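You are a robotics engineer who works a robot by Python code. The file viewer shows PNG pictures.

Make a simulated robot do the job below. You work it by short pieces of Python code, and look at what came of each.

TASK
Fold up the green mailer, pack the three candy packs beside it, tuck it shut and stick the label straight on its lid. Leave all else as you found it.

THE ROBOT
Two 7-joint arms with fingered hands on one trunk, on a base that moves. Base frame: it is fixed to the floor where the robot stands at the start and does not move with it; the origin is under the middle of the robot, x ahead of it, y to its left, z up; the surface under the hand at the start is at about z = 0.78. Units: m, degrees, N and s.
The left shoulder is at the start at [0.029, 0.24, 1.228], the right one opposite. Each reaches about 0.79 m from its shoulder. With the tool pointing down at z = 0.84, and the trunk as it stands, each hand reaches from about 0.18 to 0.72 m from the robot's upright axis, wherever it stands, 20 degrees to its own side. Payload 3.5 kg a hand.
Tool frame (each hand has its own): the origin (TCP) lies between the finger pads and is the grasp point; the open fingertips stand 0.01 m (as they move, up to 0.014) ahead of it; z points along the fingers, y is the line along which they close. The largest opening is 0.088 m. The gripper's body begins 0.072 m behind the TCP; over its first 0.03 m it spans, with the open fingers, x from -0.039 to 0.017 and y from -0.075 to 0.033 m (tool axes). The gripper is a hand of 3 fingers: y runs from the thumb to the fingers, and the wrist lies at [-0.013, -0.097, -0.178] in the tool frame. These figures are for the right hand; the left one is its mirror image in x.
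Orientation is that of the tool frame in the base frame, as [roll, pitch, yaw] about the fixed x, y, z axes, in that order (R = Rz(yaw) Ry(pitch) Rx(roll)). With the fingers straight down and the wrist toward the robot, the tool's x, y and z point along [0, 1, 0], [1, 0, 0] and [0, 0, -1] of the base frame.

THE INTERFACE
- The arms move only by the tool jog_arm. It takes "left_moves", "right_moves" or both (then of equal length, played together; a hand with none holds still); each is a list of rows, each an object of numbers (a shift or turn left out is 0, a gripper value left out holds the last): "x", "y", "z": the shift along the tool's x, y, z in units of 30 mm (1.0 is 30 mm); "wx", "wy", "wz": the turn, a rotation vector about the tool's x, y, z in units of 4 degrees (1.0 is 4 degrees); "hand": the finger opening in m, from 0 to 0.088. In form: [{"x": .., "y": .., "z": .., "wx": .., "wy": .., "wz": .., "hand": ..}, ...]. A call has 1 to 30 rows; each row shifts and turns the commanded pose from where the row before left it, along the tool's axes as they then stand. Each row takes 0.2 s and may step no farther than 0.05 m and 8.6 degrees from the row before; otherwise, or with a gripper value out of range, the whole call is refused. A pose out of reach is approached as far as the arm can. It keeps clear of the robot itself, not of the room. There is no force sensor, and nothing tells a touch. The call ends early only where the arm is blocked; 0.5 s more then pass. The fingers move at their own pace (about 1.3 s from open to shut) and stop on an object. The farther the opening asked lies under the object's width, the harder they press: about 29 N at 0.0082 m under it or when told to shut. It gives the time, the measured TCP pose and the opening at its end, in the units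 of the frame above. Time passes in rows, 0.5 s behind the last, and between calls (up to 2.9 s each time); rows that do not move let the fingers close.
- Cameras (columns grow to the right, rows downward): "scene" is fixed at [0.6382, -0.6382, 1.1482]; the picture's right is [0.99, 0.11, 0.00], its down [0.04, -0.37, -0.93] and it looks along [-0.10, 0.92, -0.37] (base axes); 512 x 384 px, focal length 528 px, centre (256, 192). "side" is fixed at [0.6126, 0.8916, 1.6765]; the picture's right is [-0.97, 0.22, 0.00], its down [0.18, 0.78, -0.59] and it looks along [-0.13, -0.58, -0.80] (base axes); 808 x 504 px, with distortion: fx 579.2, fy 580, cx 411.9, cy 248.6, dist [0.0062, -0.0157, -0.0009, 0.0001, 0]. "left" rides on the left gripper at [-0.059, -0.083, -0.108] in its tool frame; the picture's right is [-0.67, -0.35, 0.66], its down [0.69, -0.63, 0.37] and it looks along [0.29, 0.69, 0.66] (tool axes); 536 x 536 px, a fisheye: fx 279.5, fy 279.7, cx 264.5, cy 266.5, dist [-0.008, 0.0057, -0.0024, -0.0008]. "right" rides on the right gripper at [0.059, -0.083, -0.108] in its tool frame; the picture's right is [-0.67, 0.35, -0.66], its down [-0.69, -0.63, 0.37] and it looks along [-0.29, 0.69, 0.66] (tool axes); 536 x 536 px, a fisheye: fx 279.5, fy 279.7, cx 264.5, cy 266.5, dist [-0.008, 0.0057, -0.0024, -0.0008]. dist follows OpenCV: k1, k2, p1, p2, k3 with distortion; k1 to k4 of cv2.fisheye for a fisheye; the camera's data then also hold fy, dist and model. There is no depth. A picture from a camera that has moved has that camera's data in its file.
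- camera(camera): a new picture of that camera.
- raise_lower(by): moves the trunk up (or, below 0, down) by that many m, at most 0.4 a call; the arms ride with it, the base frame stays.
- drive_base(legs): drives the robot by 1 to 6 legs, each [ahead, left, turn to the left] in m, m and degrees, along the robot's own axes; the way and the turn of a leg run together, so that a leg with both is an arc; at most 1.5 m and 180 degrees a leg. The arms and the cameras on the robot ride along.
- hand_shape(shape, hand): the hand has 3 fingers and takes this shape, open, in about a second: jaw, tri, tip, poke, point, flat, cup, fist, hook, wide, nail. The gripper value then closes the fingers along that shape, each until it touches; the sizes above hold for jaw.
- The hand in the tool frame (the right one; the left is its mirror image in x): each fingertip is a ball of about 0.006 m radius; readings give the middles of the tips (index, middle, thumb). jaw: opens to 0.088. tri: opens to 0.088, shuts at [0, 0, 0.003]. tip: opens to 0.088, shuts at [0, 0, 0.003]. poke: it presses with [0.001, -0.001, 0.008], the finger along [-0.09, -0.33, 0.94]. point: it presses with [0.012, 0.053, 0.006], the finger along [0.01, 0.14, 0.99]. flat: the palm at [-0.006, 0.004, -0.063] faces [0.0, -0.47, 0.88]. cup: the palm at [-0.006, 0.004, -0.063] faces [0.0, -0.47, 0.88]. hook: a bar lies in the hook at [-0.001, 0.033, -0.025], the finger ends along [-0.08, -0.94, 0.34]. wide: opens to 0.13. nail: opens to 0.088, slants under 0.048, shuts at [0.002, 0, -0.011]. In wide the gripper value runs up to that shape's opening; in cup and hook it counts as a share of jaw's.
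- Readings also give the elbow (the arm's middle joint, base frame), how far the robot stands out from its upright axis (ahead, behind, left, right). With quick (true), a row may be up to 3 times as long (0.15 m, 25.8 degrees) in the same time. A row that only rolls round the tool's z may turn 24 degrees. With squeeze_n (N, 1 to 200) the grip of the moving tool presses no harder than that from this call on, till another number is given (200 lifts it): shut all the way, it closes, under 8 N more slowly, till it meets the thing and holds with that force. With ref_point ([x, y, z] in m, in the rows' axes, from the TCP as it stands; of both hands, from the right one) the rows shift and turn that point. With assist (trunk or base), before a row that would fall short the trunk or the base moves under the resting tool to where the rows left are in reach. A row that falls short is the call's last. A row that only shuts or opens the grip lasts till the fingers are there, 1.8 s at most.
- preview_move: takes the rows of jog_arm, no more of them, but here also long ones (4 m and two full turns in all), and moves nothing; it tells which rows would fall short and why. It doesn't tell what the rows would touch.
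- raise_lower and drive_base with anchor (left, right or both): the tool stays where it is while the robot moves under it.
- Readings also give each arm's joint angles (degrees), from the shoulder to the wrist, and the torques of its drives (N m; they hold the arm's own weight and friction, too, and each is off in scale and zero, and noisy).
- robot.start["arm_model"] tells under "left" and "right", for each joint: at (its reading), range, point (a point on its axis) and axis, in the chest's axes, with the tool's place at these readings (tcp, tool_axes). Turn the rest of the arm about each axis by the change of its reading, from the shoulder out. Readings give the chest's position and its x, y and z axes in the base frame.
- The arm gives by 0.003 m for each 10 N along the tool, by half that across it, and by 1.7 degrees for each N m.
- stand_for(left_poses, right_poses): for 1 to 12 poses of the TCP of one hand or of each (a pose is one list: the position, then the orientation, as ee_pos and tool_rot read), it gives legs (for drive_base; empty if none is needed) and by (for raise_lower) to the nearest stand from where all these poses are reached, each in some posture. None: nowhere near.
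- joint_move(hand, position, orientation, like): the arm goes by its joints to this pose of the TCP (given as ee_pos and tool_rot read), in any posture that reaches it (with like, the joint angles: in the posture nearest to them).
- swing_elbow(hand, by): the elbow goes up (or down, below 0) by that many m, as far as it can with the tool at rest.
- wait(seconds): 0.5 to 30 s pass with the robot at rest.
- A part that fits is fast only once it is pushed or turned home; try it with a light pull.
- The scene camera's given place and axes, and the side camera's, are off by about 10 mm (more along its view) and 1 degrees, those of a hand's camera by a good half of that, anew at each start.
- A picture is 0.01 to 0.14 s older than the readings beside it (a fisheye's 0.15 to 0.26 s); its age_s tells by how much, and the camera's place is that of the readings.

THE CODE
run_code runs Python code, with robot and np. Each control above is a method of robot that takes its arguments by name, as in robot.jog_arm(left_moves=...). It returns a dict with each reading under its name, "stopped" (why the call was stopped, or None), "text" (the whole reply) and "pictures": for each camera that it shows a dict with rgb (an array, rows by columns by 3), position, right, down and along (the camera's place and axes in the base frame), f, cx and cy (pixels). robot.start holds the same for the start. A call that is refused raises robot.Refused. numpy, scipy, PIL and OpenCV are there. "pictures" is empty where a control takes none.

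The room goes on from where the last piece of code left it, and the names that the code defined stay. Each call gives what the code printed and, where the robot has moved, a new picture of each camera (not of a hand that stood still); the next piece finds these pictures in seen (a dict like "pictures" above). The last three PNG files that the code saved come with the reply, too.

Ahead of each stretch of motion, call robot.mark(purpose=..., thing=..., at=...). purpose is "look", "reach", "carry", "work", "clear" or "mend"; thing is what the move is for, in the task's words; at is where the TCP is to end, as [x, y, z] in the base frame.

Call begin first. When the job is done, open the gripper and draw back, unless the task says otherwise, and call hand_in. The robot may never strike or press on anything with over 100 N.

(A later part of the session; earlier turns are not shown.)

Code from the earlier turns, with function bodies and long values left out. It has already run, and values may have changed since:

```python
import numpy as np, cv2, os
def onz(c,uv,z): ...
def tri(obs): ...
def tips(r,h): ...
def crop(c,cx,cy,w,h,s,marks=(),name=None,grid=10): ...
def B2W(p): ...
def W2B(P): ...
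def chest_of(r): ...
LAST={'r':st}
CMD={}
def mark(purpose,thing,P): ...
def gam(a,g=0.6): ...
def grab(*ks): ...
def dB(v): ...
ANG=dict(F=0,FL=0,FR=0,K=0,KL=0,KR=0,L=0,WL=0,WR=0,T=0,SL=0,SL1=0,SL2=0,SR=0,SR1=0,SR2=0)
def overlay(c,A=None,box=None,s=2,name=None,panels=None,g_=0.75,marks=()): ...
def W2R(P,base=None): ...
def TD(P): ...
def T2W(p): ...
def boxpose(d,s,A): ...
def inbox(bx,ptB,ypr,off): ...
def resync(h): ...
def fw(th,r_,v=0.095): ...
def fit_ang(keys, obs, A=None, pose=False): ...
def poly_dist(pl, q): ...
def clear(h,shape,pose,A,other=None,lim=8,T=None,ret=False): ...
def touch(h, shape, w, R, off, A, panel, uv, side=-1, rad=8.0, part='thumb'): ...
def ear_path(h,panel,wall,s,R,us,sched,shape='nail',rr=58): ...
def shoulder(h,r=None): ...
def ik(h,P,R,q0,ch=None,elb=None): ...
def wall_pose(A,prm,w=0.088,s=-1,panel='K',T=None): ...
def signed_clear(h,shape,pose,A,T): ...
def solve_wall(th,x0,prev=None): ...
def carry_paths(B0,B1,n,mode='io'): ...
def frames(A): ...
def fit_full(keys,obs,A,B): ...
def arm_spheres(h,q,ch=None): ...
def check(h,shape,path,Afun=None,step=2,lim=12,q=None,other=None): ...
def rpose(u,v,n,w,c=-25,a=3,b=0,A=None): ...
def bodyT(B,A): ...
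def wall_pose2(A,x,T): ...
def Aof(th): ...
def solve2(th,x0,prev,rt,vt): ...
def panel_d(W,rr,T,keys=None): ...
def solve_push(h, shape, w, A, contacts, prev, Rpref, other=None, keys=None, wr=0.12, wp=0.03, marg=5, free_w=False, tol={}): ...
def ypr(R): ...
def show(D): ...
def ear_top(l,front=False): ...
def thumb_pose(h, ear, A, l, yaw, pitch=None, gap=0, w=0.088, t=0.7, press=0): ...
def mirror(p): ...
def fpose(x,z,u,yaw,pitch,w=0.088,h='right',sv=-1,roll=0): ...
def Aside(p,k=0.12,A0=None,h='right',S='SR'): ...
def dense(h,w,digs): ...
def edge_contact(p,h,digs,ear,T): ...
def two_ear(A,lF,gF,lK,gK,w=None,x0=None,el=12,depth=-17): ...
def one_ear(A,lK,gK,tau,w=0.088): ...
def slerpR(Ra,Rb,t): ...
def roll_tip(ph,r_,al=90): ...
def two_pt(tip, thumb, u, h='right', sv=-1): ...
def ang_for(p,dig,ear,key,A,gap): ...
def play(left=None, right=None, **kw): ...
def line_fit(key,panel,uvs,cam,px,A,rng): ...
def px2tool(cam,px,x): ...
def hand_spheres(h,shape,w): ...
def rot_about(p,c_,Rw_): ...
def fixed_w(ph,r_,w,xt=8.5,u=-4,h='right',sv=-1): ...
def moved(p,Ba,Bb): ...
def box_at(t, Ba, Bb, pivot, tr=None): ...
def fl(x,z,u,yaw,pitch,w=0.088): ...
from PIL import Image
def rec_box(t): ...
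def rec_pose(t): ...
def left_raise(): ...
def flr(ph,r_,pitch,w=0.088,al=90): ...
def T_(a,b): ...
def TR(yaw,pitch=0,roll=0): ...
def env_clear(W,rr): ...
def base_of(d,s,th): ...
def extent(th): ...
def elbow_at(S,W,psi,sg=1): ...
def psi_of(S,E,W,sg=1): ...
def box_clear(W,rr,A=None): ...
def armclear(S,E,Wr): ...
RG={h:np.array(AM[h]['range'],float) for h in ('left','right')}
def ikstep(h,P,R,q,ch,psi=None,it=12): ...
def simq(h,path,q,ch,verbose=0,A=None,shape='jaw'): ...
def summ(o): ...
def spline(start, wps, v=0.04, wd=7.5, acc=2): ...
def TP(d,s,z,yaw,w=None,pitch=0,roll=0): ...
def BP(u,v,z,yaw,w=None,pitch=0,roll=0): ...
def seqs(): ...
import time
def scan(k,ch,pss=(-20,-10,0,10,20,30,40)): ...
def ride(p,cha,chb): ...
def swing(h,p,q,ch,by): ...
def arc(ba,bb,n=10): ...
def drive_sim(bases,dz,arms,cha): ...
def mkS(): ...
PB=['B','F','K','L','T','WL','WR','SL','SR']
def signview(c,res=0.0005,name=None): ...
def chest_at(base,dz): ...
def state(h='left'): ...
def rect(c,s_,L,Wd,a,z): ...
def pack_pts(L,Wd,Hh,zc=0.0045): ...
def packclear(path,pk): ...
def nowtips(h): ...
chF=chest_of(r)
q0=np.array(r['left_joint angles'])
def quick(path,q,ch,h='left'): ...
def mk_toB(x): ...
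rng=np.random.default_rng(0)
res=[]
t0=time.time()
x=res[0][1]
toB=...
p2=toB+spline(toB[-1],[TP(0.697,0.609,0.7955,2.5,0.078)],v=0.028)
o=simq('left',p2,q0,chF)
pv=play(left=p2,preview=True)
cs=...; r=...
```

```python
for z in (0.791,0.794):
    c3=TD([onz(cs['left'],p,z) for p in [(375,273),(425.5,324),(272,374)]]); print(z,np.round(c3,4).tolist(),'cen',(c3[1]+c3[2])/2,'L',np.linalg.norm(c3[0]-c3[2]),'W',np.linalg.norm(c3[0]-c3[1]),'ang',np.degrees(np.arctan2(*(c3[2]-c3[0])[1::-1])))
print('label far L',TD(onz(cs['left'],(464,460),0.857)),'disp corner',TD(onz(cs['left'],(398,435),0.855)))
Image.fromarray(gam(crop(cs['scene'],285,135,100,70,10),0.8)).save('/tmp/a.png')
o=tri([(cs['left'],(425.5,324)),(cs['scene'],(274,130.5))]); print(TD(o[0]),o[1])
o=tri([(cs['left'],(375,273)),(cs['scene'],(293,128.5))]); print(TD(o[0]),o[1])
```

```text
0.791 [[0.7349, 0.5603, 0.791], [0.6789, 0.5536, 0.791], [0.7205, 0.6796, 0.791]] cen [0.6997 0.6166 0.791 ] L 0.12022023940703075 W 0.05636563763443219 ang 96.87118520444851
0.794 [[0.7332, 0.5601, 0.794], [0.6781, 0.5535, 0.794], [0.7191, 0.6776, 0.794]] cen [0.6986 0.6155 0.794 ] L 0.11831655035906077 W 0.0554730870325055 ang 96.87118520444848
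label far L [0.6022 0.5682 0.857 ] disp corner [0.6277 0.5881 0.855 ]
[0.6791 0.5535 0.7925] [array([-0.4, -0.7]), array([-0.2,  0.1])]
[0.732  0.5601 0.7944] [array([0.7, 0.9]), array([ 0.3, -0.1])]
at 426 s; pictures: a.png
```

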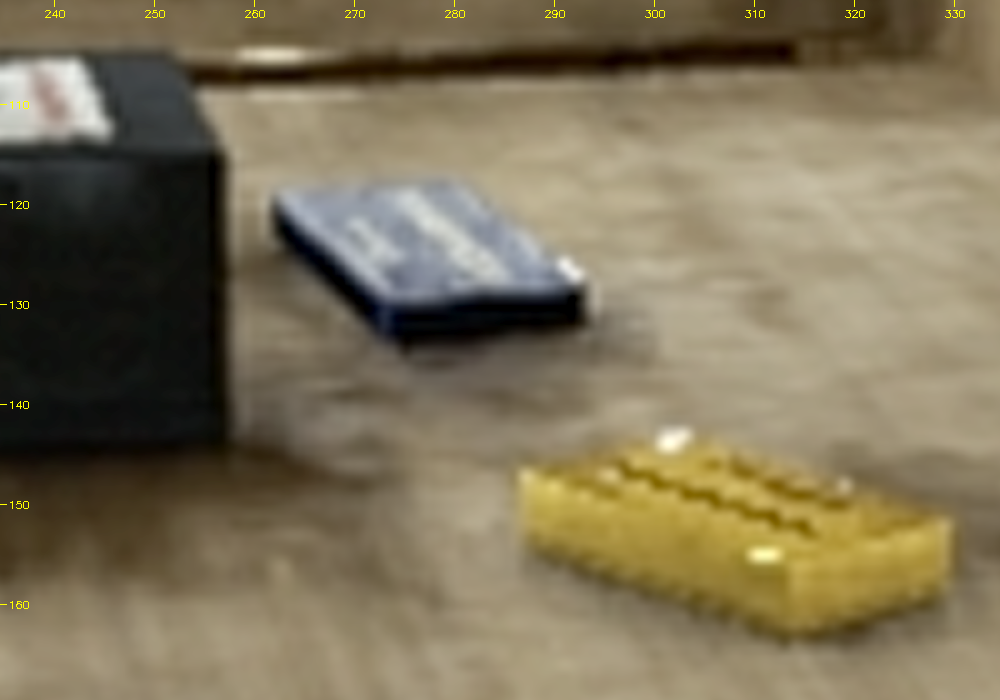

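```python
q=r['left_joint angles']
dn=spline(CMD['left'],[TP(0.6975,0.614,0.83,6.5,0.08),TP(0.6975,0.615,0.7945,6.9,0.076)],v=0.028)
pkB=pack_pts(0.119,0.056,0.012,0.006)
def mk_Bbox(st):
    return spline(st,[TP(0.70,0.612,0.85,6),TP(0.715,0.56,0.895,-2),TP(0.715,0.39,0.905,-35,None,-4,-8),TP(0.63,0.205,0.90,-82,None,-6,-17),TP(0.50,0.15,0.895,-105,None,-3,-12),BP(-0.012,0.205,0.897,-96,None,0,-8),BP(-0.02,0.09,0.90,-92,None,0,-4),BP(-0.002,0.015,0.885,-90,None,0,-1),BP(0.006,0.007,0.862,-90)],v=0.04)
Bbox=mk_Bbox(dn[-1][:2]+[0.056])
put=spline(Bbox[-1],[BP(0.006,0.007,0.7975,-90)],v=0.025)
pth=dn+Bbox+put; o=simq('left',pth,q,chF); pc_=packclear(pth,pkB)
for i,(y,p) in enumerate(zip(o,pth)): print(i,np.round(TD(p[0]),3),np.round(y['q']).astype(int).tolist(),' '.join(f'{k}={y[k]:.0f}' for k in ('e','psi','asign','abox','hsign','hdisp','hbox','dq')),pc_[i])
```

```text
0 [0.697 0.61  0.87 ] [-16, 89, -106, 66, 106, 46, 54] e=0 psi=127 asign=148 abox=447 hsign=160 hdisp=25 hbox=529 dq=1 (573, 41)
1 [0.697 0.613 0.85 ] [-16, 85, -105, 62, 108, 44, 56] e=0 psi=128 asign=138 abox=443 hsign=160 hdisp=23 hbox=529 dq=4 (578, 42)
2 [0.698 0.614 0.825] [-16, 81, -105, 56, 109, 41, 58] e=0 psi=128 asign=125 abox=439 hsign=164 hdisp=23 hbox=529 dq=6 (583, 43)
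3 [0.698 0.615 0.804] [-16, 76, -105, 51, 109, 39, 60] e=0 psi=128 asign=112 abox=435 hsign=169 hdisp=25 hbox=529 dq=6 (588, 43)
4 [0.697 0.615 0.794] [-16, 74, -105, 47, 109, 38, 62] e=0 psi=128 asign=104 abox=433 hsign=172 hdisp=25 hbox=529 dq=3 (590, 43)
5 [0.698 0.615 0.811] [-16, 78, -105, 53, 109, 40, 59] e=0 psi=128 asign=117 abox=436 hsign=167 hdisp=33 hbox=529 dq=5 (586, 43)
6 [0.699 0.613 0.843] [-16, 84, -105, 60, 109, 42, 57] e=0 psi=127 asign=136 abox=442 hsign=163 hdisp=33 hbox=528 dq=8 (579, 44)
7 [0.706 0.596 0.875] [-15, 91, -106, 67, 105, 44, 54] e=0 psi=125 asign=157 abox=446 hsign=169 hdisp=40 hbox=517 dq=7 (562, 50)
8 [0.715 0.559 0.895] [-11, 97, -105, 73, 103, 43, 50] e=0 psi=120 asign=173 abox=448 hsign=181 hdisp=57 hbox=490 dq=6 (529, 62)
9 [0.719 0.525 0.899] [-9, 99, -103, 74, 96, 44, 50] e=0 psi=116 asign=184 abox=448 hsign=193 hdisp=64 hbox=471 dq=8 (499, 62)
10 [0.721 0.486 0.902] [-6, 101, -102, 75, 88, 44, 50] e=0 psi=111 asign=194 abox=448 hsign=205 hdisp=68 hbox=449 dq=8 (467, 68)
11 [0.722 0.447 0.904] [-3, 102, -100, 75, 80, 44, 51] e=0 psi=106 asign=203 abox=447 hsign=212 hdisp=72 hbox=426 dq=8 (434, 77)
12 [0.719 0.409 0.905] [0, 103, -98, 75, 72, 43, 53] e=0 psi=101 asign=205 abox=446 hsign=211 hdisp=84 hbox=404 dq=8 (398, 89)
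13 [0.712 0.376 0.905] [2, 103, -97, 75, 63, 43, 54] e=0 psi=96 asign=206 abox=441 hsign=208 hdisp=100 hbox=385 dq=9 (363, 102)
14 [0.702 0.344 0.905] [6, 104, -95, 76, 54, 43, 57] e=0 psi=91 asign=206 abox=424 hsign=204 hdisp=119 hbox=366 dq=9 (329, 118)
15 [0.69  0.313 0.904] [9, 103, -94, 76, 45, 42, 59] e=0 psi=86 asign=206 abox=404 hsign=200 hdisp=141 hbox=339 dq=9 (295, 138)
16 [0.677 0.284 0.903] [13, 103, -92, 76, 35, 42, 63] e=0 psi=81 asign=205 abox=382 hsign=195 hdisp=163 hbox=303 dq=10 (264, 161)
17 [0.663 0.256 0.902] [16, 102, -92, 76, 25, 43, 66] e=0 psi=76 asign=203 abox=357 hsign=190 hdisp=186 hbox=268 dq=10 (233, 186)
18 [0.647 0.229 0.901] [20, 101, -91, 76, 15, 45, 69] e=0 psi=72 asign=201 abox=332 hsign=186 hdisp=209 hbox=234 dq=10 (206, 193)
19 [0.63  0.205 0.9  ] [24, 99, -91, 75, 6, 47, 71] e=0 psi=67 asign=198 abox=307 hsign=181 hdisp=229 hbox=201 dq=9 (181, 185)
20 [0.602 0.187 0.898] [26, 100, -90, 82, 4, 42, 70] e=0 psi=64 asign=201 abox=277 hsign=158 hdisp=242 hbox=166 dq=6 (159, 167)
21 [0.561 0.174 0.897] [27, 101, -89, 91, 4, 35, 67] e=0 psi=61 asign=184 abox=246 hsign=123 hdisp=254 hbox=133 dq=9 (147, 144)
22 [0.518 0.16  0.895] [29, 102, -88, 100, 2, 27, 67] e=0 psi=58 asign=153 abox=215 hsign=88 hdisp=261 hbox=106 dq=8 (133, 130)
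23 [0.485 0.139 0.895] [32, 100, -89, 105, -2, 21, 72] e=0 psi=54 asign=128 abox=186 hsign=65 hdisp=278 hbox=83 dq=7 (106, 127)
24 [0.455 0.112 0.896] [38, 98, -92, 109, -7, 14, 79] e=0 psi=50 asign=109 abox=158 hsign=53 hdisp=302 hbox=71 dq=8 (75, 126)
25 [0.428 0.081 0.896] [48, 94, -99, 111, -13, 8, 89] e=0 psi=46 asign=105 abox=130 hsign=63 hdisp=331 hbox=69 dq=10 (51, 139)
26 [0.409 0.047 0.897] [58, 89, -108, 111, -15, 3, 96] e=0 psi=45 asign=113 abox=106 hsign=89 hdisp=363 hbox=44 dq=11 (41, 165)
27 [0.392 0.01  0.899] [69, 83, -116, 110, -13, -3, 102] e=0 psi=45 asign=130 abox=88 hsign=124 hdisp=400 hbox=33 dq=10 (25, 199)
28 [ 0.379 -0.028  0.9  ] [75, 76, -121, 107, -8, -8, 106] e=0 psi=45 asign=154 abox=80 hsign=162 hdisp=435 hbox=41 dq=7 (28, 237)
29 [ 0.37  -0.068  0.899] [80, 69, -124, 102, -3, -10, 108] e=0 psi=46 asign=181 abox=62 hsign=196 hdisp=470 hbox=37 dq=7 (34, 278)
30 [ 0.367 -0.112  0.892] [81, 62, -125, 94, 0, -8, 110] e=0 psi=47 asign=206 abox=42 hsign=235 hdisp=506 hbox=39 dq=8 (31, 322)
31 [ 0.37  -0.132  0.878] [80, 58, -124, 88, 0, -7, 110] e=0 psi=47 asign=201 abox=36 hsign=253 hdisp=518 hbox=32 dq=6 (25, 343)
32 [ 0.374 -0.137  0.862] [77, 56, -122, 84, -1, -7, 110] e=0 psi=47 asign=193 abox=32 hsign=257 hdisp=516 hbox=29 dq=4 (19, 349)
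33 [ 0.374 -0.137  0.852] [75, 55, -121, 82, -2, -7, 110] e=0 psi=46 asign=187 abox=31 hsign=258 hdisp=513 hbox=28 dq=2 (18, 349)
34 [ 0.374 -0.137  0.83 ] [70, 53, -118, 78, -4, -6, 109] e=0 psi=44 asign=172 abox=30 hsign=259 hdisp=507 hbox=27 dq=4 (17, 350)
35 [ 0.374 -0.137  0.808] [66, 51, -115, 73, -6, -4, 108] e=0 psi=42 asign=157 abox=29 hsign=260 hdisp=501 hbox=26 dq=5 (16, 348)
36 [ 0.374 -0.137  0.797] [64, 50, -113, 71, -7, -4, 107] e=0 psi=41 asign=150 abox=29 hsign=261 hdisp=499 hbox=25 dq=2 (16, 348)
at 426 s; pictures: none, as the robot has not moved
```

```python
r=play(left=dn); zt=tips(r,'left')[:,2]; print(TD(r['left_ee_pos']),zt)
if 0.7905<r['left_ee_pos'][2]<0.7945:
    r=play(left=[dn[-1][:2]+[0.0]],squeeze_n=10); print(r['left_fingertips'])
    if 0.05<r['left_gripper_width']<0.0605:
        mark('carry','blue candy pack',B2W([0.006,0.007,0.7975]))
        Bbox=mk_Bbox(CMD['left']); r=play(left=Bbox[:2]); print(r['left_fingertips'])
cs=grab('left','scene')
```

```text
t 429.0 stopped None base [-0.0732, 0.2827, -63.6]
  left B [0.0995 0.8217 0.7906] [-179.8, 0.0, 110.0] w 0.0771 jaw q [-16.5, 73.4, -103.1, 46.9, 109.1, 37.0, 61.4] elb [-0.0607  0.6105  1.1845]
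  right B [-0.3481 -0.0471  1.0391] [172.2, 0.0, 86.8] w 0.081 jaw q [44.8, 53.3, -51.9, 127.6, 73.2, -64.9, 34.8] elb [-0.7513 -0.1078  1.1705]
  err left [ 0.4  1.5 -3.9] [ 0.2 -0.  -0.1] tipsB [[0.1419, 0.8345, 0.786], [0.1363, 0.8479, 0.7873], [0.0606, 0.8043, 0.7873]]
[0.6983 0.6163 0.7906] [0.786  0.7873 0.7873]
t 431.1 stopped None base [-0.0732, 0.2827, -63.6]
  left B [0.0994 0.8218 0.7907] [-179.8, -0.1, 110.0] w 0.0546 jaw q [-16.5, 73.5, -103.1, 46.9, 109.2, 37.0, 61.3] elb [-0.0607  0.6105  1.1845]
  right B [-0.348  -0.0471  1.0391] [172.2, 0.0, 86.8] w 0.081 jaw q [44.8, 53.3, -51.9, 127.6, 73.2, -64.9, 34.8] elb [-0.7513 -0.1078  1.1705]
  err left [ 0.3  1.6 -3.8] [ 0.2  0.1 -0.1] tipsB [[0.1309, 0.8303, 0.7865], [0.1253, 0.8431, 0.7879], [0.0681, 0.8081, 0.7883]]
[[-0.0049, 0.0323, 0.0041], [0.0091, 0.0323, 0.0027], [0.0001, -0.0341, 0.0025]]
t 432.2 stopped None base [-0.0732, 0.2827, -63.6]
  left B [0.1041 0.8202 0.8402] [180.0, -0.2, 109.0] w 0.051 jaw q [-17.1, 83.7, -102.6, 59.7, 108.6, 40.8, 56.4] elb [-0.0414  0.6084  1.2307]
  right B [-0.3481 -0.0471  1.0385] [172.2, 0.0, 86.8] w 0.081 jaw q [44.8, 53.4, -51.9, 127.6, 73.2, -64.9, 34.8] elb [-0.7513 -0.1078  1.1705]
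  err left [ 2.6  1.5 -2.4] [-0.   0.2  0.1] tipsB [[0.1349, 0.8274, 0.8365], [0.1304, 0.8411, 0.8375], [0.0741, 0.8084, 0.8374]]
[[-0.0053, 0.0312, 0.0037], [0.0091, 0.0323, 0.0027], [0.0007, -0.0322, 0.0028]]
at 433 s; pictures: scene, left, side
```

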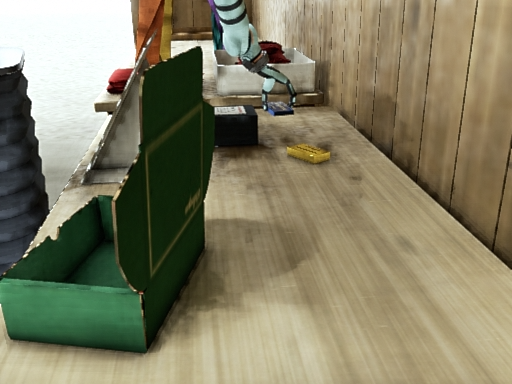

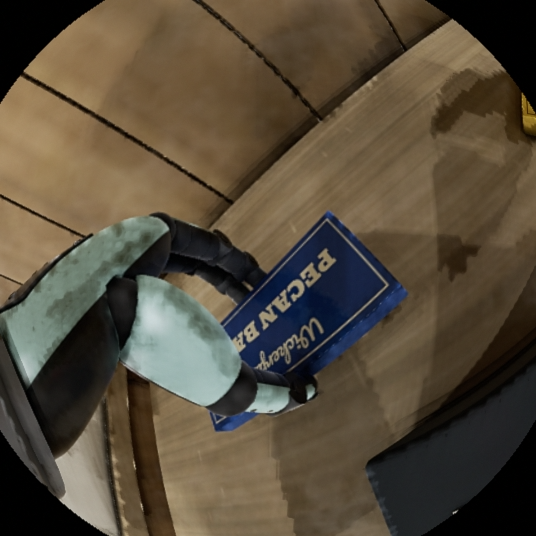

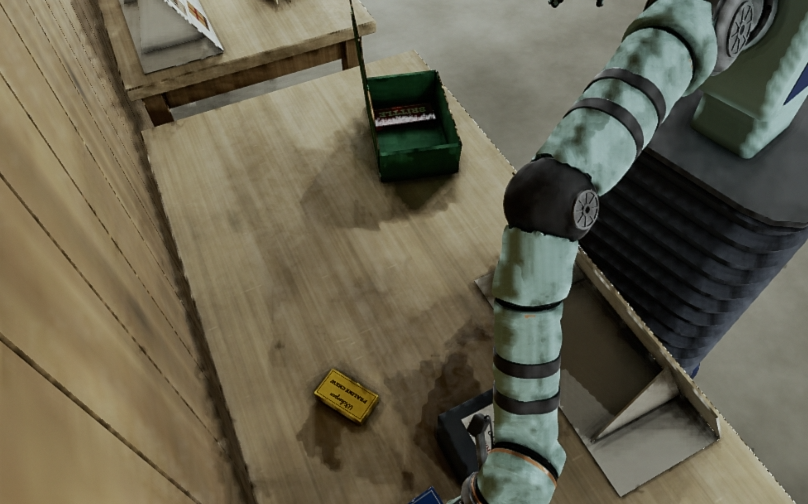

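```python
pv=play(left=Bbox[2:],preview=True)
if 'every row' in pv['text']:
    r=play(left=Bbox[2:]); print(r['left_fingertips']); state()
    cs=grab('left','scene','side')
    overlay(cs['left'],ANG,name='/tmp/o3.png',panels=PB+['SL2','SR2'],g_=0.5)
```

```text
26 rows; every row is in reach
left fingertips at the last pose, as now bent (base frame): [[0.389, -0.078, 0.857], [0.403, -0.08, 0.857], [0.398, -0.016, 0.857]]
t 442.0 stopped None base [-0.0732, 0.2827, -63.6]
  left B [0.0073 0.0073 0.8585] [-179.9, 0.2, -3.9] w 0.0513 jaw q [74.9, 55.6, -120.2, 82.9, 5.7, -6.4, 101.6] elb [0.0186 0.2775 1.2677]
  right B [-0.3486 -0.0479  1.0385] [172.2, 0.0, 86.8] w 0.081 jaw q [44.5, 53.3, -52.0, 127.8, 72.8, -64.9, 35.0] elb [-0.756  -0.1101  1.1706]
  err left [ 1.3  0.3 -3.5] [ 0.1 -0.2  0.1] tipsB [[0.0019, -0.0234, 0.8534], [0.0161, -0.0235, 0.8548], [0.007, 0.0404, 0.8557]]
[[-0.0053, 0.0307, 0.0051], [0.0089, 0.0308, 0.0036], [-0.0004, -0.0331, 0.0029]]
0 [ 0.375 -0.137  0.858] [75, 55, -120, 82, 6, -6, 102] e=0 psi=45 asign=191 abox=29 hsign=258 hdisp=515 hbox=26 htab=69 dq=1
elbow [0.464 0.119 1.268]
at 444 s; pictures: scene, left, side, o3.png
```

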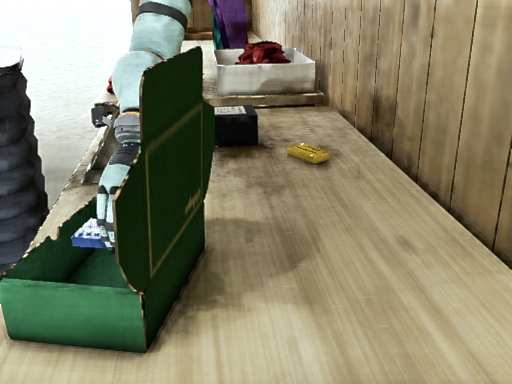

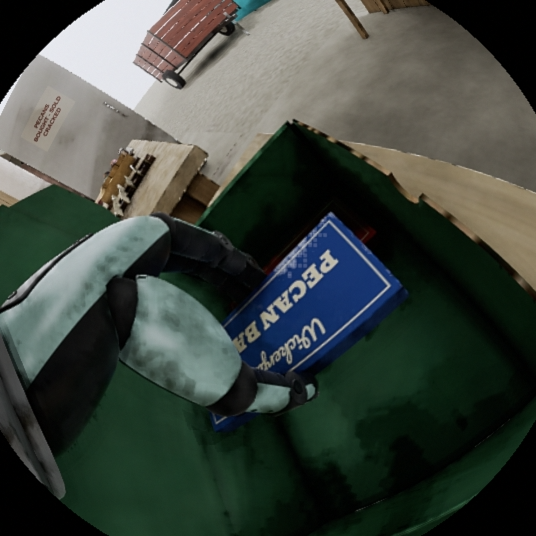

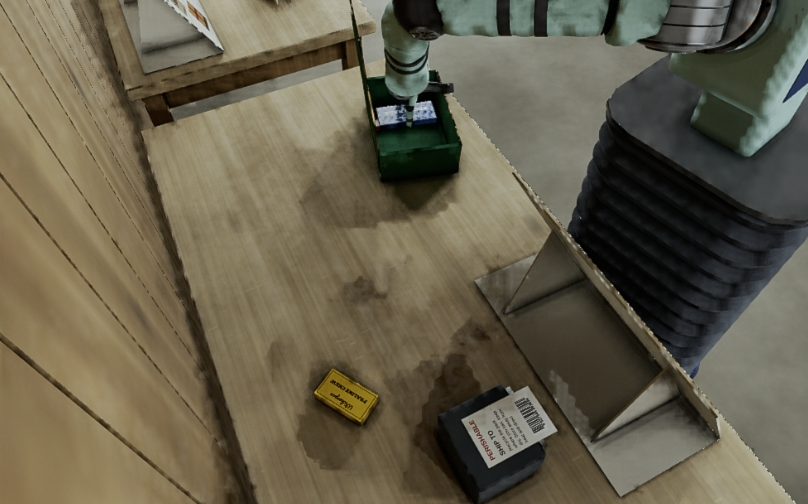

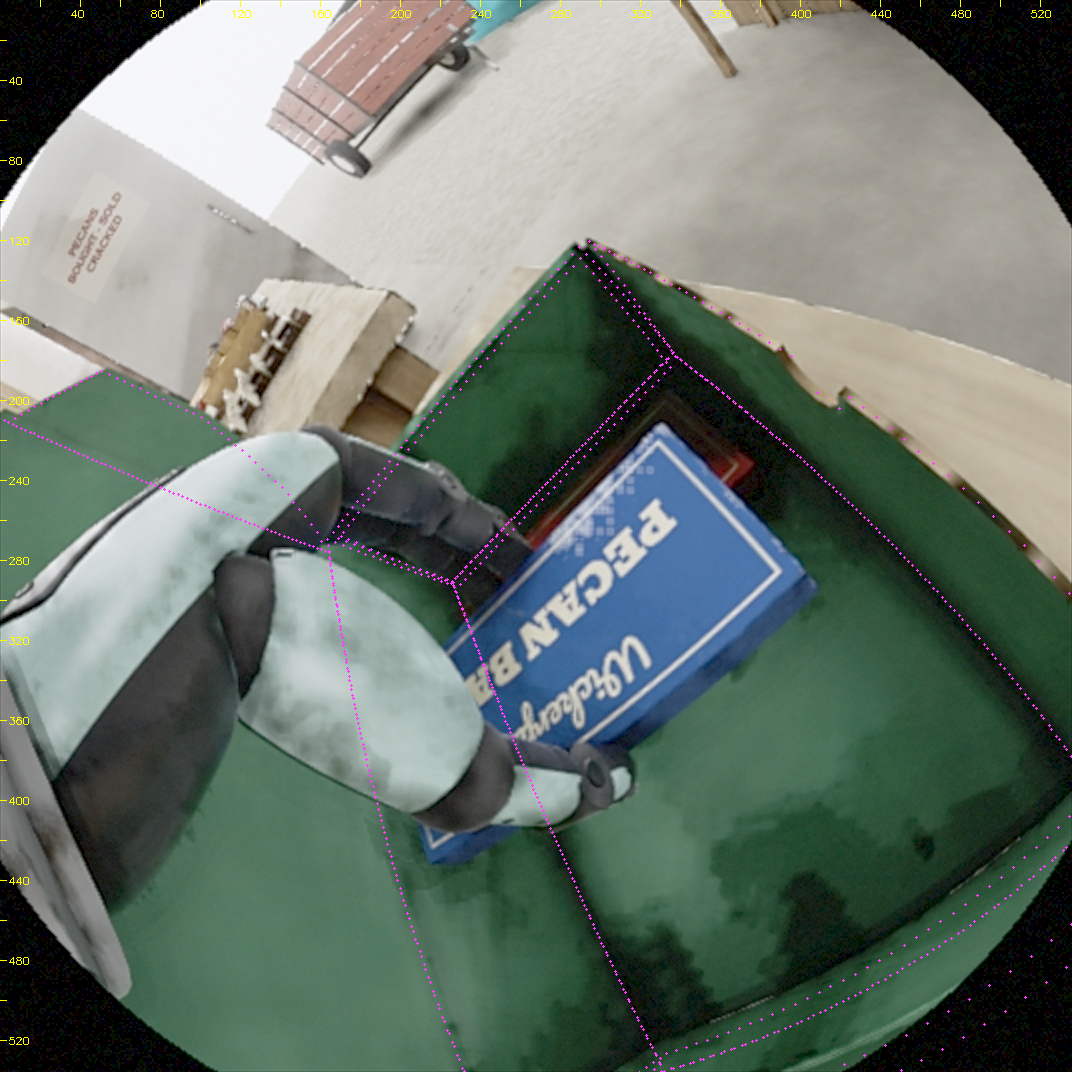

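```python
put=spline(CMD['left'],[BP(0.006,0.0062,0.7972,-90)],v=0.025)
r=play(left=put+[put[-1][:2]+[0.063]]); print(r['left_fingertips'])
cs=grab('left'); overlay(cs['left'],ANG,name='/tmp/o3.png',panels=PB+['SL2','SR2'],g_=0.5)
chF=chest_of(r); q0=np.array(r['left_joint angles'])
def mk_toY(x):
    return spline(CMD['left'],[BP(0.003,0.008,0.84,-90,0.063),BP(-0.02,0.035,0.885,-90+x[0]*.3,0.063,x[1]*.4,x[2]*.4),BP(-0.03,0.13,0.90,-90+x[0],0.078,x[1],x[2]),BP(0.01,0.24,0.90,-80+x[3],0.078,x[4],x[5]),TP(0.60+x[9],0.20+x[10],0.905,-45+x[6],0.078,x[7],x[8]),TP(0.70+x[9]*.5,0.31+x[10]*.5,0.895,5+x[6]*.5,0.078,x[7]*.4,x[8]*.4),TP(0.728,0.359,0.865,32,0.078)])
rng=np.random.default_rng(1); res=[]; t0=time.time()
while time.time()-t0<40:
    x=rng.uniform([-15,-5,-10,-20,-5,-20,-35,-10,-20,-0.02,-0.02],[20,20,15,20,20,12,25,15,15,0.05,0.05])
    p=mk_toY(x); p=p+spline(p[-1],[TP(0.728,0.359,0.797,32,0.076)],v=0.04); o=quick(p,q0,chF)
    if o and o['e']<2: res.append((o['c']*0.5+max(0,50-o['sign'])*2+max(0,14-o['lim'])*5+len(p),x,o))
res.sort(key=lambda t:t[0]); print(len(res))
for c,x,o in res[:6]:
    p=mk_toY(x); oo=simq('left',p,q0,chF)
    print(round(c),np.round(x,2).tolist(),np.round(o['q']).astype(int).tolist(),len(p),summ(oo[2:]))
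```

```text
t 447.5 stopped None base [-0.0732, 0.2827, -63.6]
  left B [0.0078 0.0076 0.7963] [-179.9, 0.2, -3.9] w 0.0649 jaw q [62.7, 49.2, -111.6, 69.9, 1.8, -3.0, 97.6] elb [0.0047 0.281  1.2032]
  right B [-0.3487 -0.048   1.0385] [172.2, 0.0, 86.8] w 0.081 jaw q [44.5, 53.3, -52.0, 127.8, 72.8, -64.9, 35.0] elb [-0.756  -0.1101  1.1706]
  err left [ 1.8  1.4 -0.9] [ 0.1 -0.2  0.1] tipsB [[0.0014, -0.0276, 0.7926], [0.0173, -0.03, 0.7928], [0.0082, 0.0452, 0.7933]]
[[-0.0063, 0.0353, 0.0037], [0.0096, 0.0376, 0.0034], [0.0003, -0.0376, 0.0031]]
285
32 [-8.12, 8.92, -4.69, 4.77, 1.26, -9.91, -3.39, -3.71, 5.54, -0.0, 0.04] [-5, 83, -59, 70, 58, -45, 147] 27 e=0 asign=73 abox=49 hsign=38 hdisp=143 hbox=32 dq=13 lim=16 psi[33,73] |q6|>=3
32 [15.69, 11.12, -9.87, 5.77, 2.62, -12.1, 1.32, -5.6, 5.76, 0.03, -0.01] [19, 85, -97, 71, 59, -35, 158] 27 e=0 asign=66 abox=54 hsign=53 hdisp=144 hbox=29 dq=13 lim=16 psi[30,74] |q6|>=5
33 [6.06, 0.62, -9.88, -5.0, 1.85, 1.85, -17.13, -0.81, 5.34, 0.03, -0.01] [19, 85, -97, 71, 59, -35, 158] 28 e=0 asign=66 abox=48 hsign=42 hdisp=144 hbox=35 dq=11 lim=16 psi[40,75] |q6|>=10
34 [-7.57, 9.88, 3.6, 6.34, -2.13, -15.96, 23.53, 10.53, 8.96, 0.05, 0.05] [0, 84, -67, 70, 59, -43, 149] 29 e=0 asign=74 abox=56 hsign=47 hdisp=144 hbox=31 dq=13 lim=15 psi[34,67] |q6|>=1
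34 [-5.82, 8.11, -7.35, -5.48, -0.47, -16.67, -27.76, -6.99, 9.1, -0.01, -0.01] [-8, 82, -54, 70, 58, -47, 146] 29 e=0 asign=104 abox=47 hsign=59 hdisp=144 hbox=32 dq=13 lim=23 psi[34,68] |q6|>=1
36 [-13.76, -4.1, -8.88, 14.74, 3.34, -9.8, 12.6, -2.04, 5.85, 0.01, 0.0] [8, 85, -80, 71, 59, -40, 153] 28 e=0 asign=51 abox=41 hsign=48 hdisp=144 hbox=33 dq=15 lim=19 psi[41,70] |q6|>=0
at 448 s; pictures: scene, left, side, o3.png
```

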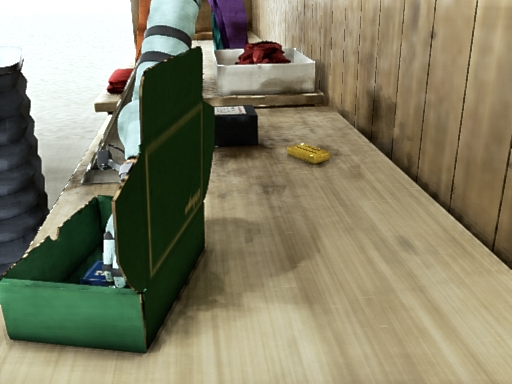

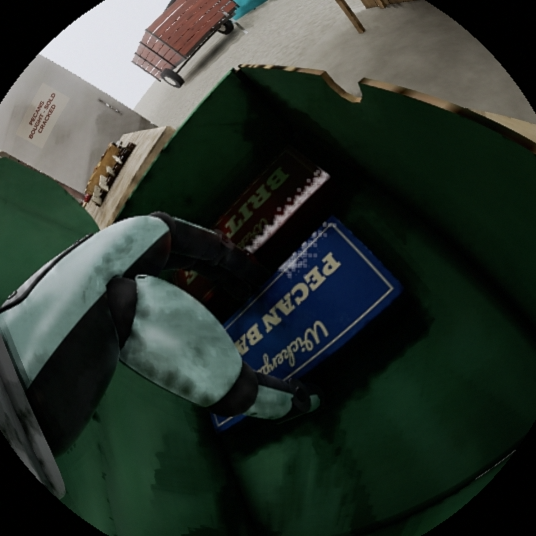

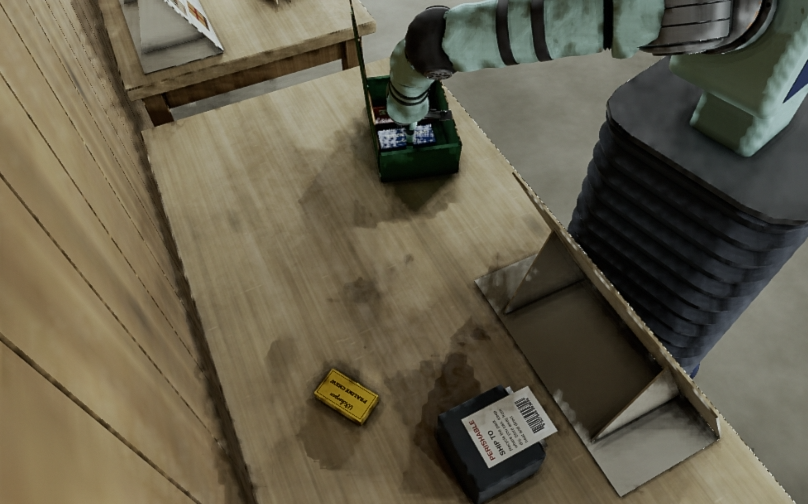

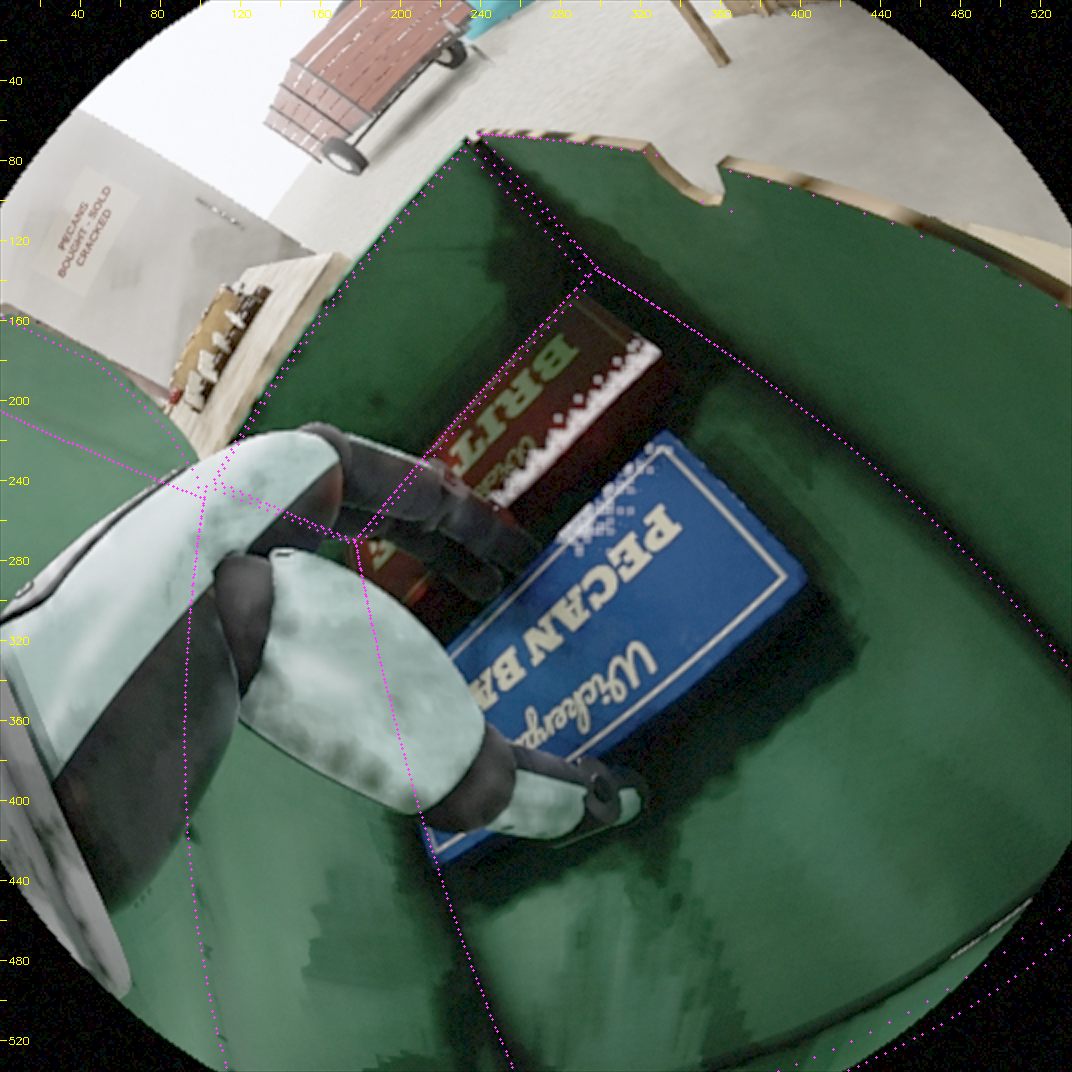

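```python
a=gam(crop(cs['left'],450,485,170,100,7),0.45); Image.fromarray(a).save('/tmp/a.png')
for p in [(476,478),(516,450)]: print(np.round(W2B(onz(cs['left'],p,0.7833))*1000,1))
for p in [(333,215),(403,287),(218,431)]: print('blue',np.round(W2B(onz(cs['left'],p,0.7945))*1000,1))
for p in [(291,149),(331,176)]: print('red',np.round(W2B(onz(cs['left'],p,0.7983))*1000,1))
b=gam(crop(cs['left'],240,190,170,170,6),0.3); Image.fromarray(b).save('/tmp/b.png')
```

```text
[-32.9 112.  783.3]
[-50.6 112.4 783.3]
blue [-51.7 -21.7 794.5]
blue [-52.4  32.5 794.5]
blue [ 66.4  33.9 794.5]
red [-65.2 -88.6 798.3]
red [-66.4 -39.4 798.3]
at 448 s; pictures: a.png, b.png
```

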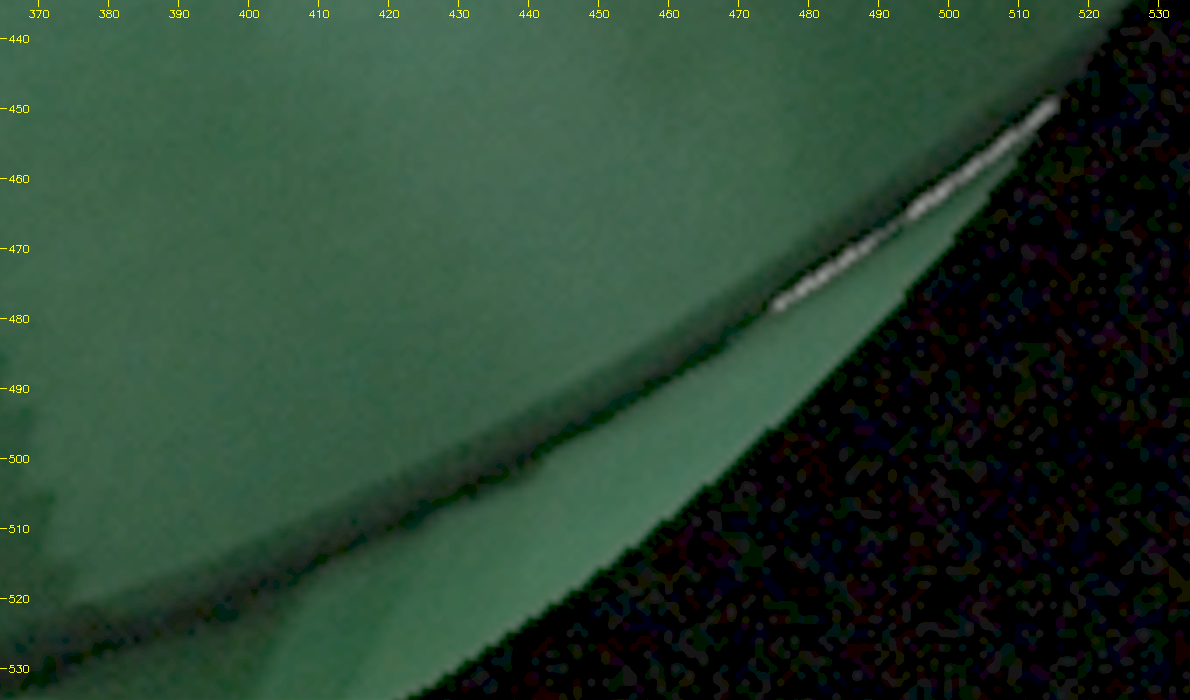

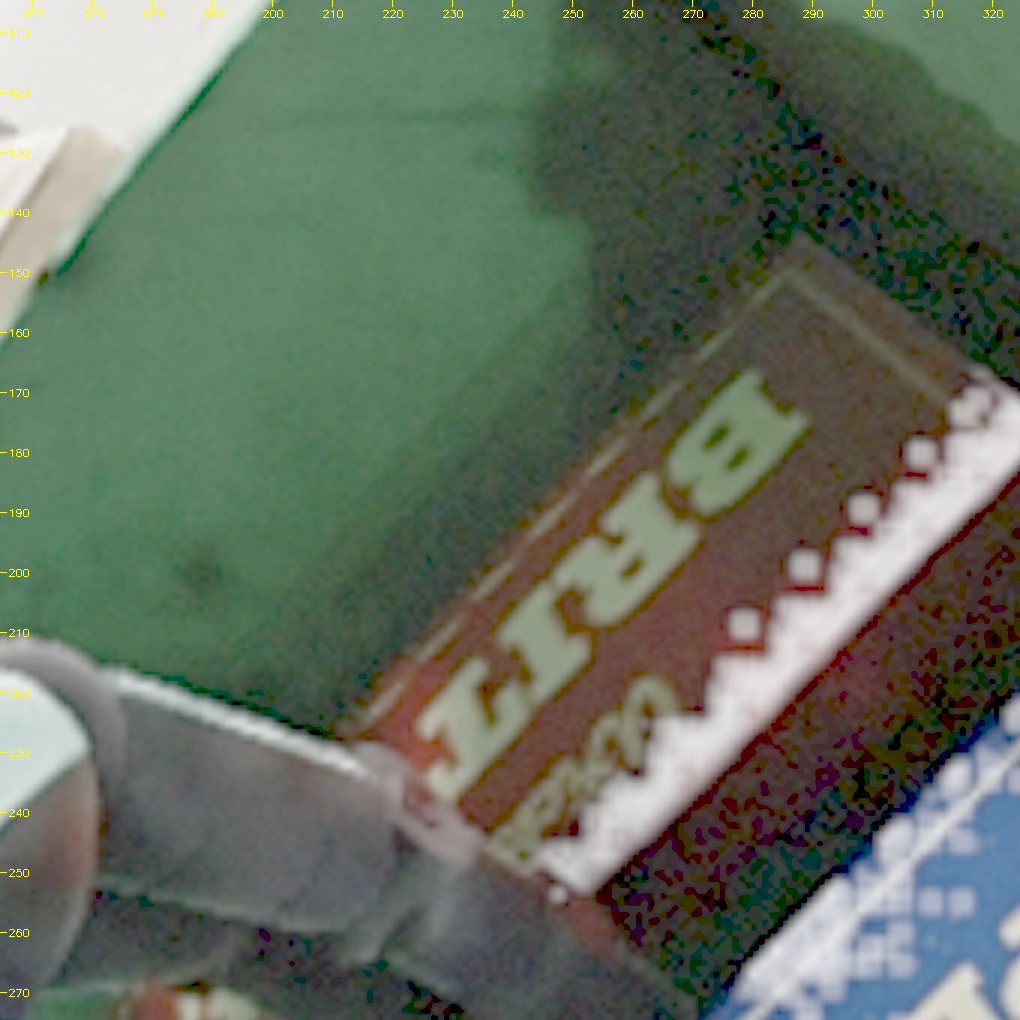

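```python
x=res[4][1]; toY=mk_toY(x)
pv=play(left=toY+spline(toY[-1],[TP(0.728,0.359,0.797,32,0.076)],v=0.04),preview=True)
if 'every row' in pv['text']:
    mark('reach','yellow candy pack',T2W([0.728,0.359,0.797]))
    r=play(left=toY); state()
    cs=grab('left','scene','side')
    Image.fromarray(gam(crop(cs['left'],330,350,300,300,3.5,marks=rect(0.728,0.359,0.089,0.051,122,0.80)),0.8)).save('/tmp/a.png')
```

```text
33 rows; every row is in reach
left fingertips at the last pose, as now bent (base frame): [[0.66, 0.537, 0.792], [0.649, 0.548, 0.792], [0.603, 0.487, 0.792]]
t 456.8 stopped None base [-0.0732, 0.2827, -63.6]
  left B [0.2029 0.5842 0.8623] [-179.8, 0.1, 135.0] w 0.0786 jaw q [-8.7, 96.7, -58.0, 83.9, 62.9, -45.0, 149.5] elb [-0.0021  0.565   1.2944]
  right B [-0.3481 -0.0475  1.0386] [172.2, 0.0, 86.8] w 0.081 jaw q [44.9, 53.4, -52.1, 127.6, 73.1, -64.7, 34.9] elb [-0.7523 -0.1055  1.1705]
  err left [ 0.8  0.4 -2.7] [ 0.2 -0.1  0. ] tipsB [[0.2364, 0.6153, 0.86], [0.2248, 0.6246, 0.859], [0.173, 0.5497, 0.8598]]
0 [0.729 0.359 0.862] [-8, 96, -58, 83, 63, -45, 149] e=0 psi=64 asign=180 abox=304 hsign=200 hdisp=144 hbox=293 htab=73 dq=1
elbow [0.527 0.4   1.294]
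at 459 s; pictures: scene, left, side, a.png
```

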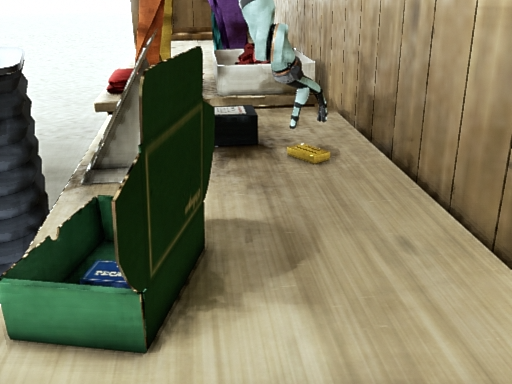

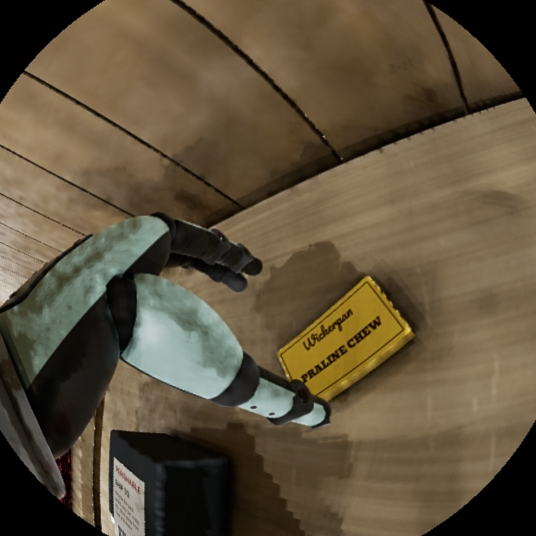

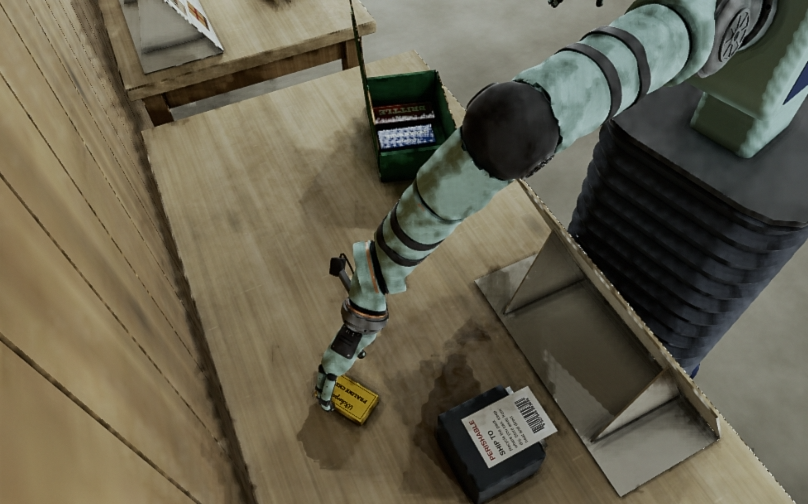

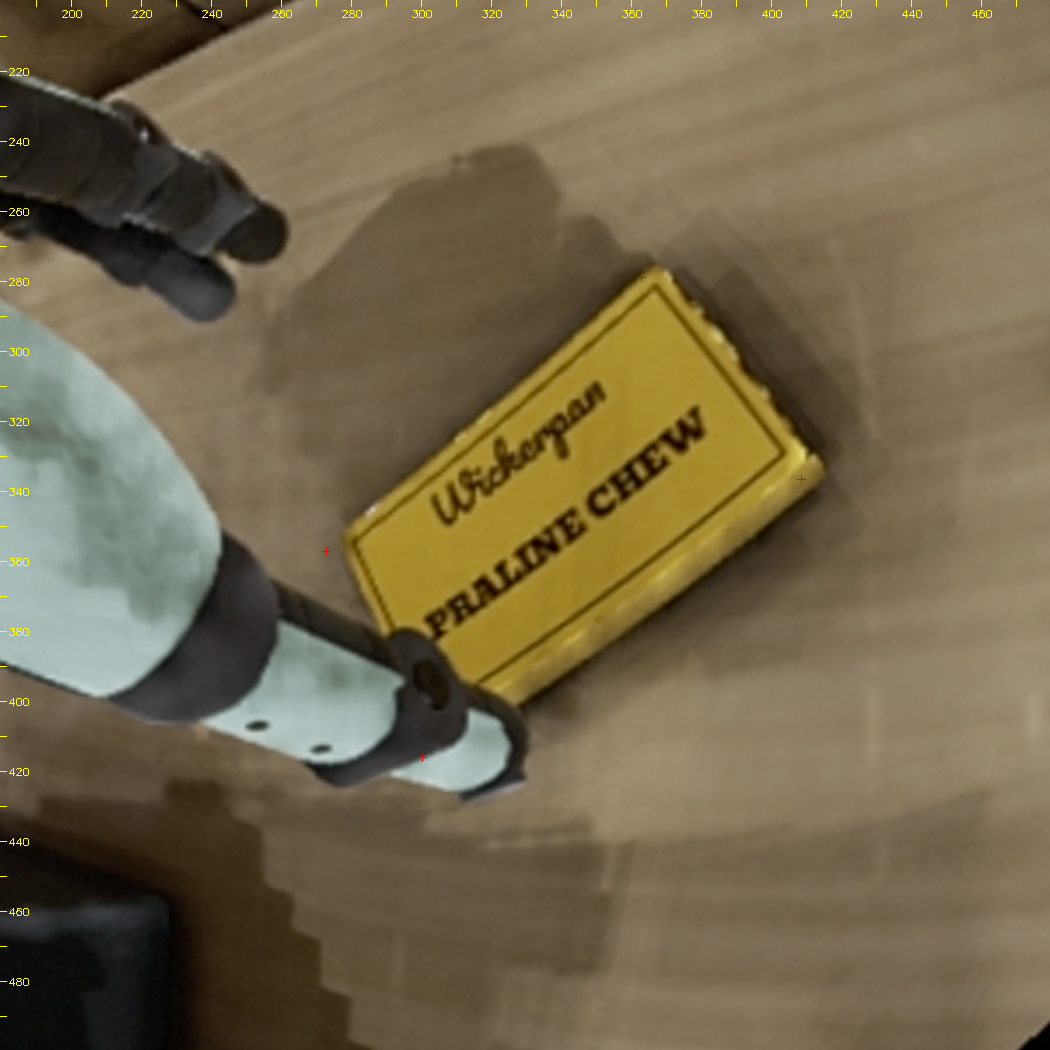

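```python
c3=TD([onz(cs['left'],p,0.7995) for p in [(368,274.5),(411,330),(276.5,353)]]); cen=(c3[1]+c3[2])/2; ang=np.degrees(np.arctan2(*(c3[2]-c3[0])[1::-1]))-90
print(cen,np.linalg.norm(c3[0]-c3[2]),np.linalg.norm(c3[0]-c3[1]),ang)
chF=chest_of(r); q0=np.array(r['left_joint angles'])
dn=spline(CMD['left'],[TP(cen[0]-0.0005,cen[1],0.83,ang,0.078),TP(cen[0]-0.0005,cen[1],0.7975,ang,0.074)],v=0.028)
q1_=simq('left',dn,q0,chF)[-1]['q']; pkY=pack_pts(0.089,0.051,0.02,0.004)
def mk_Ybox(x,st):
    return spline(st,[TP(cen[0],cen[1],0.845,ang-2),TP(0.69+x[9]*.5,0.29+x[10]*.5,0.89,0+x[6]*.5,None,x[7]*.4,x[8]*.4),TP(0.58+x[9],0.19+x[10],0.90,-55+x[6],None,x[7],x[8]),BP(0.0,0.235,0.897,-84+x[3],None,x[4],x[5]),BP(-0.008,0.12,0.892,-90+x[0]*.3,None,x[1]*.3,x[2]*.3),BP(0.0,0.075,0.866,-90,None,-2,0)])
rng=np.random.default_rng(2); res=[]; t0=time.time()
while time.time()-t0<30:
    x=rng.uniform([-15,-5,-10,-15,-5,-18,-35,-10,-18,-0.02,-0.02],[20,20,15,15,12,10,25,12,15,0.05,0.05])
    p=mk_Ybox(x,dn[-1][:2]+[0.051]); p=p+spline(p[-1],[BP(0,0.074,0.80,-90,None,-2)],v=0.04); o=quick(p,q1_,chF)
    if o and o['e']<2: res.append((o['c']*0.5+max(0,70-o['sign'])*1+max(0,14-o['lim'])*5+len(p),x,o))
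res.sort(key=lambda t:t[0]); print(len(res))
for c,x,o in res[:6]:
    p=mk_Ybox(x,dn[-1][:2]+[0.051]); oo=simq('left',p,q1_,chF)
    print(round(c),np.round(x,2).tolist(),np.round(o['q']).astype(int).tolist(),len(p),summ(oo),np.min(packclear(p,pkY),0))
print(clear('left','jaw',BP(0,0.074,0.80,-90,0.058,-2),ANG,lim=20))
```

```text
[0.7315 0.3566 0.7995] 0.08935888407402626 0.04886452827507793 31.255574299811727
231
31 [-7.47, 14.44, 5.86, 7.84, 0.4, -17.51, 11.87, -6.26, 6.81, -0.02, -0.01] [56, 60, -104, 84, 19, -10, 75] 25 e=0 asign=68 abox=52 hsign=49 hdisp=126 hbox=8 dq=12 lim=24 psi[34,64] |q6|>=1 [  7 107]
32 [-4.48, 13.62, 8.82, 3.1, -1.42, -11.02, -2.04, -5.01, 5.44, 0.03, -0.01] [52, 61, -98, 84, 35, -12, 56] 25 e=0 asign=80 abox=52 hsign=48 hdisp=126 hbox=8 dq=16 lim=24 psi[28,65] |q6|>=2 [  7 107]
32 [15.3, 12.48, -0.8, -13.09, -3.59, 8.93, -26.94, -9.16, 8.01, 0.02, 0.01] [49, 61, -93, 84, 43, -14, 46] 27 e=0 asign=60 abox=52 hsign=31 hdisp=127 hbox=8 dq=13 lim=22 psi[23,68] |q6|>=7 [  7 107]
32 [8.34, 14.08, -3.35, 5.84, -2.88, -11.72, -12.81, -9.79, 9.54, 0.01, -0.01] [43, 61, -84, 84, 54, -17, 33] 25 e=0 asign=81 abox=52 hsign=49 hdisp=127 hbox=8 dq=18 lim=24 psi[20,65] |q6|>=4 [  7 107]
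32 [6.82, 2.02, -5.73, -4.33, -1.04, -11.45, 20.31, -8.51, -0.94, 0.02, 0.02] [59, 59, -108, 84, 7, -10, 89] 25 e=0 asign=84 abox=52 hsign=40 hdisp=126 hbox=8 dq=16 lim=24 psi[40,65] |q6|>=2 [  8 107]
33 [9.19, 2.24, -8.04, 3.15, -1.63, -6.83, 17.46, -8.78, -5.91, -0.01, 0.01] [53, 60, -99, 84, 32, -11, 59] 24 e=0 asign=66 abox=52 hsign=37 hdisp=126 hbox=8 dq=15 lim=20 psi[32,66] |q6|>=8 [  7 107]
B:middle0=7 FL:thumb0=6 KL:thumb0=5 SL:thumb0=7 SL1:thumb2=6 SL2:thumb0=0 table:middle0=10
at 459 s; pictures: none, as the robot has not moved
```

```python
r=play(left=dn); print(TD(r['left_ee_pos']),tips(r,'left')[:,2])
r=play(left=[dn[-1][:2]+[0.0]],squeeze_n=10); print(r['left_fingertips'])
if 0.044<r['left_gripper_width']<0.056:
    mark('carry','yellow candy pack',B2W([0.0,0.0735,0.80]))
    Ybox=mk_Ybox(res[1][1],CMD['left']); r=play(left=Ybox[:2]); print(r['left_fingertips'])
cs=grab('left','scene')
```

```text
t 461.8 stopped None base [-0.0732, 0.2827, -63.6]
  left B [0.2065 0.5834 0.7965] [-179.8, -0.1, 134.0] w 0.0759 jaw q [-5.1, 83.0, -58.1, 69.8, 58.6, -44.9, 145.0] elb [-0.0109  0.5615  1.2244]
  right B [-0.3482 -0.0475  1.0386] [172.2, 0.0, 86.8] w 0.081 jaw q [44.9, 53.4, -52.1, 127.6, 73.1, -64.7, 34.9] elb [-0.7531 -0.1081  1.1698]
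  err left [ 0.9  0.9 -1. ] [0.2 0.1 0.3] tipsB [[0.2364, 0.6099, 0.7922], [0.227, 0.6217, 0.7929], [0.1804, 0.5547, 0.7923]]
[0.7321 0.3573 0.7965] [0.7922 0.7929 0.7923]
t 464.1 stopped None base [-0.0732, 0.2827, -63.6]
  left B [0.2065 0.5836 0.7964] [-179.9, -0.1, 134.0] w 0.0437 jaw q [-5.2, 83.0, -58.1, 69.9, 58.5, -45.0, 145.2] elb [-0.0109  0.5615  1.2244]
  right B [-0.3481 -0.0475  1.0386] [172.2, 0.0, 86.8] w 0.081 jaw q [44.9, 53.4, -52.1, 127.6, 73.2, -64.7, 34.9] elb [-0.7532 -0.1086  1.1729]
  err left [ 0.9  1.1 -1.1] [0.1 0.1 0.3] tipsB [[0.2272, 0.5989, 0.794], [0.2153, 0.6086, 0.7938], [0.1847, 0.5597, 0.7948]]
[[-0.005, 0.0253, 0.0023], [0.0103, 0.0244, 0.0026], [0.0001, -0.0324, 0.0017]]
at 465 s; pictures: scene, left, side
```

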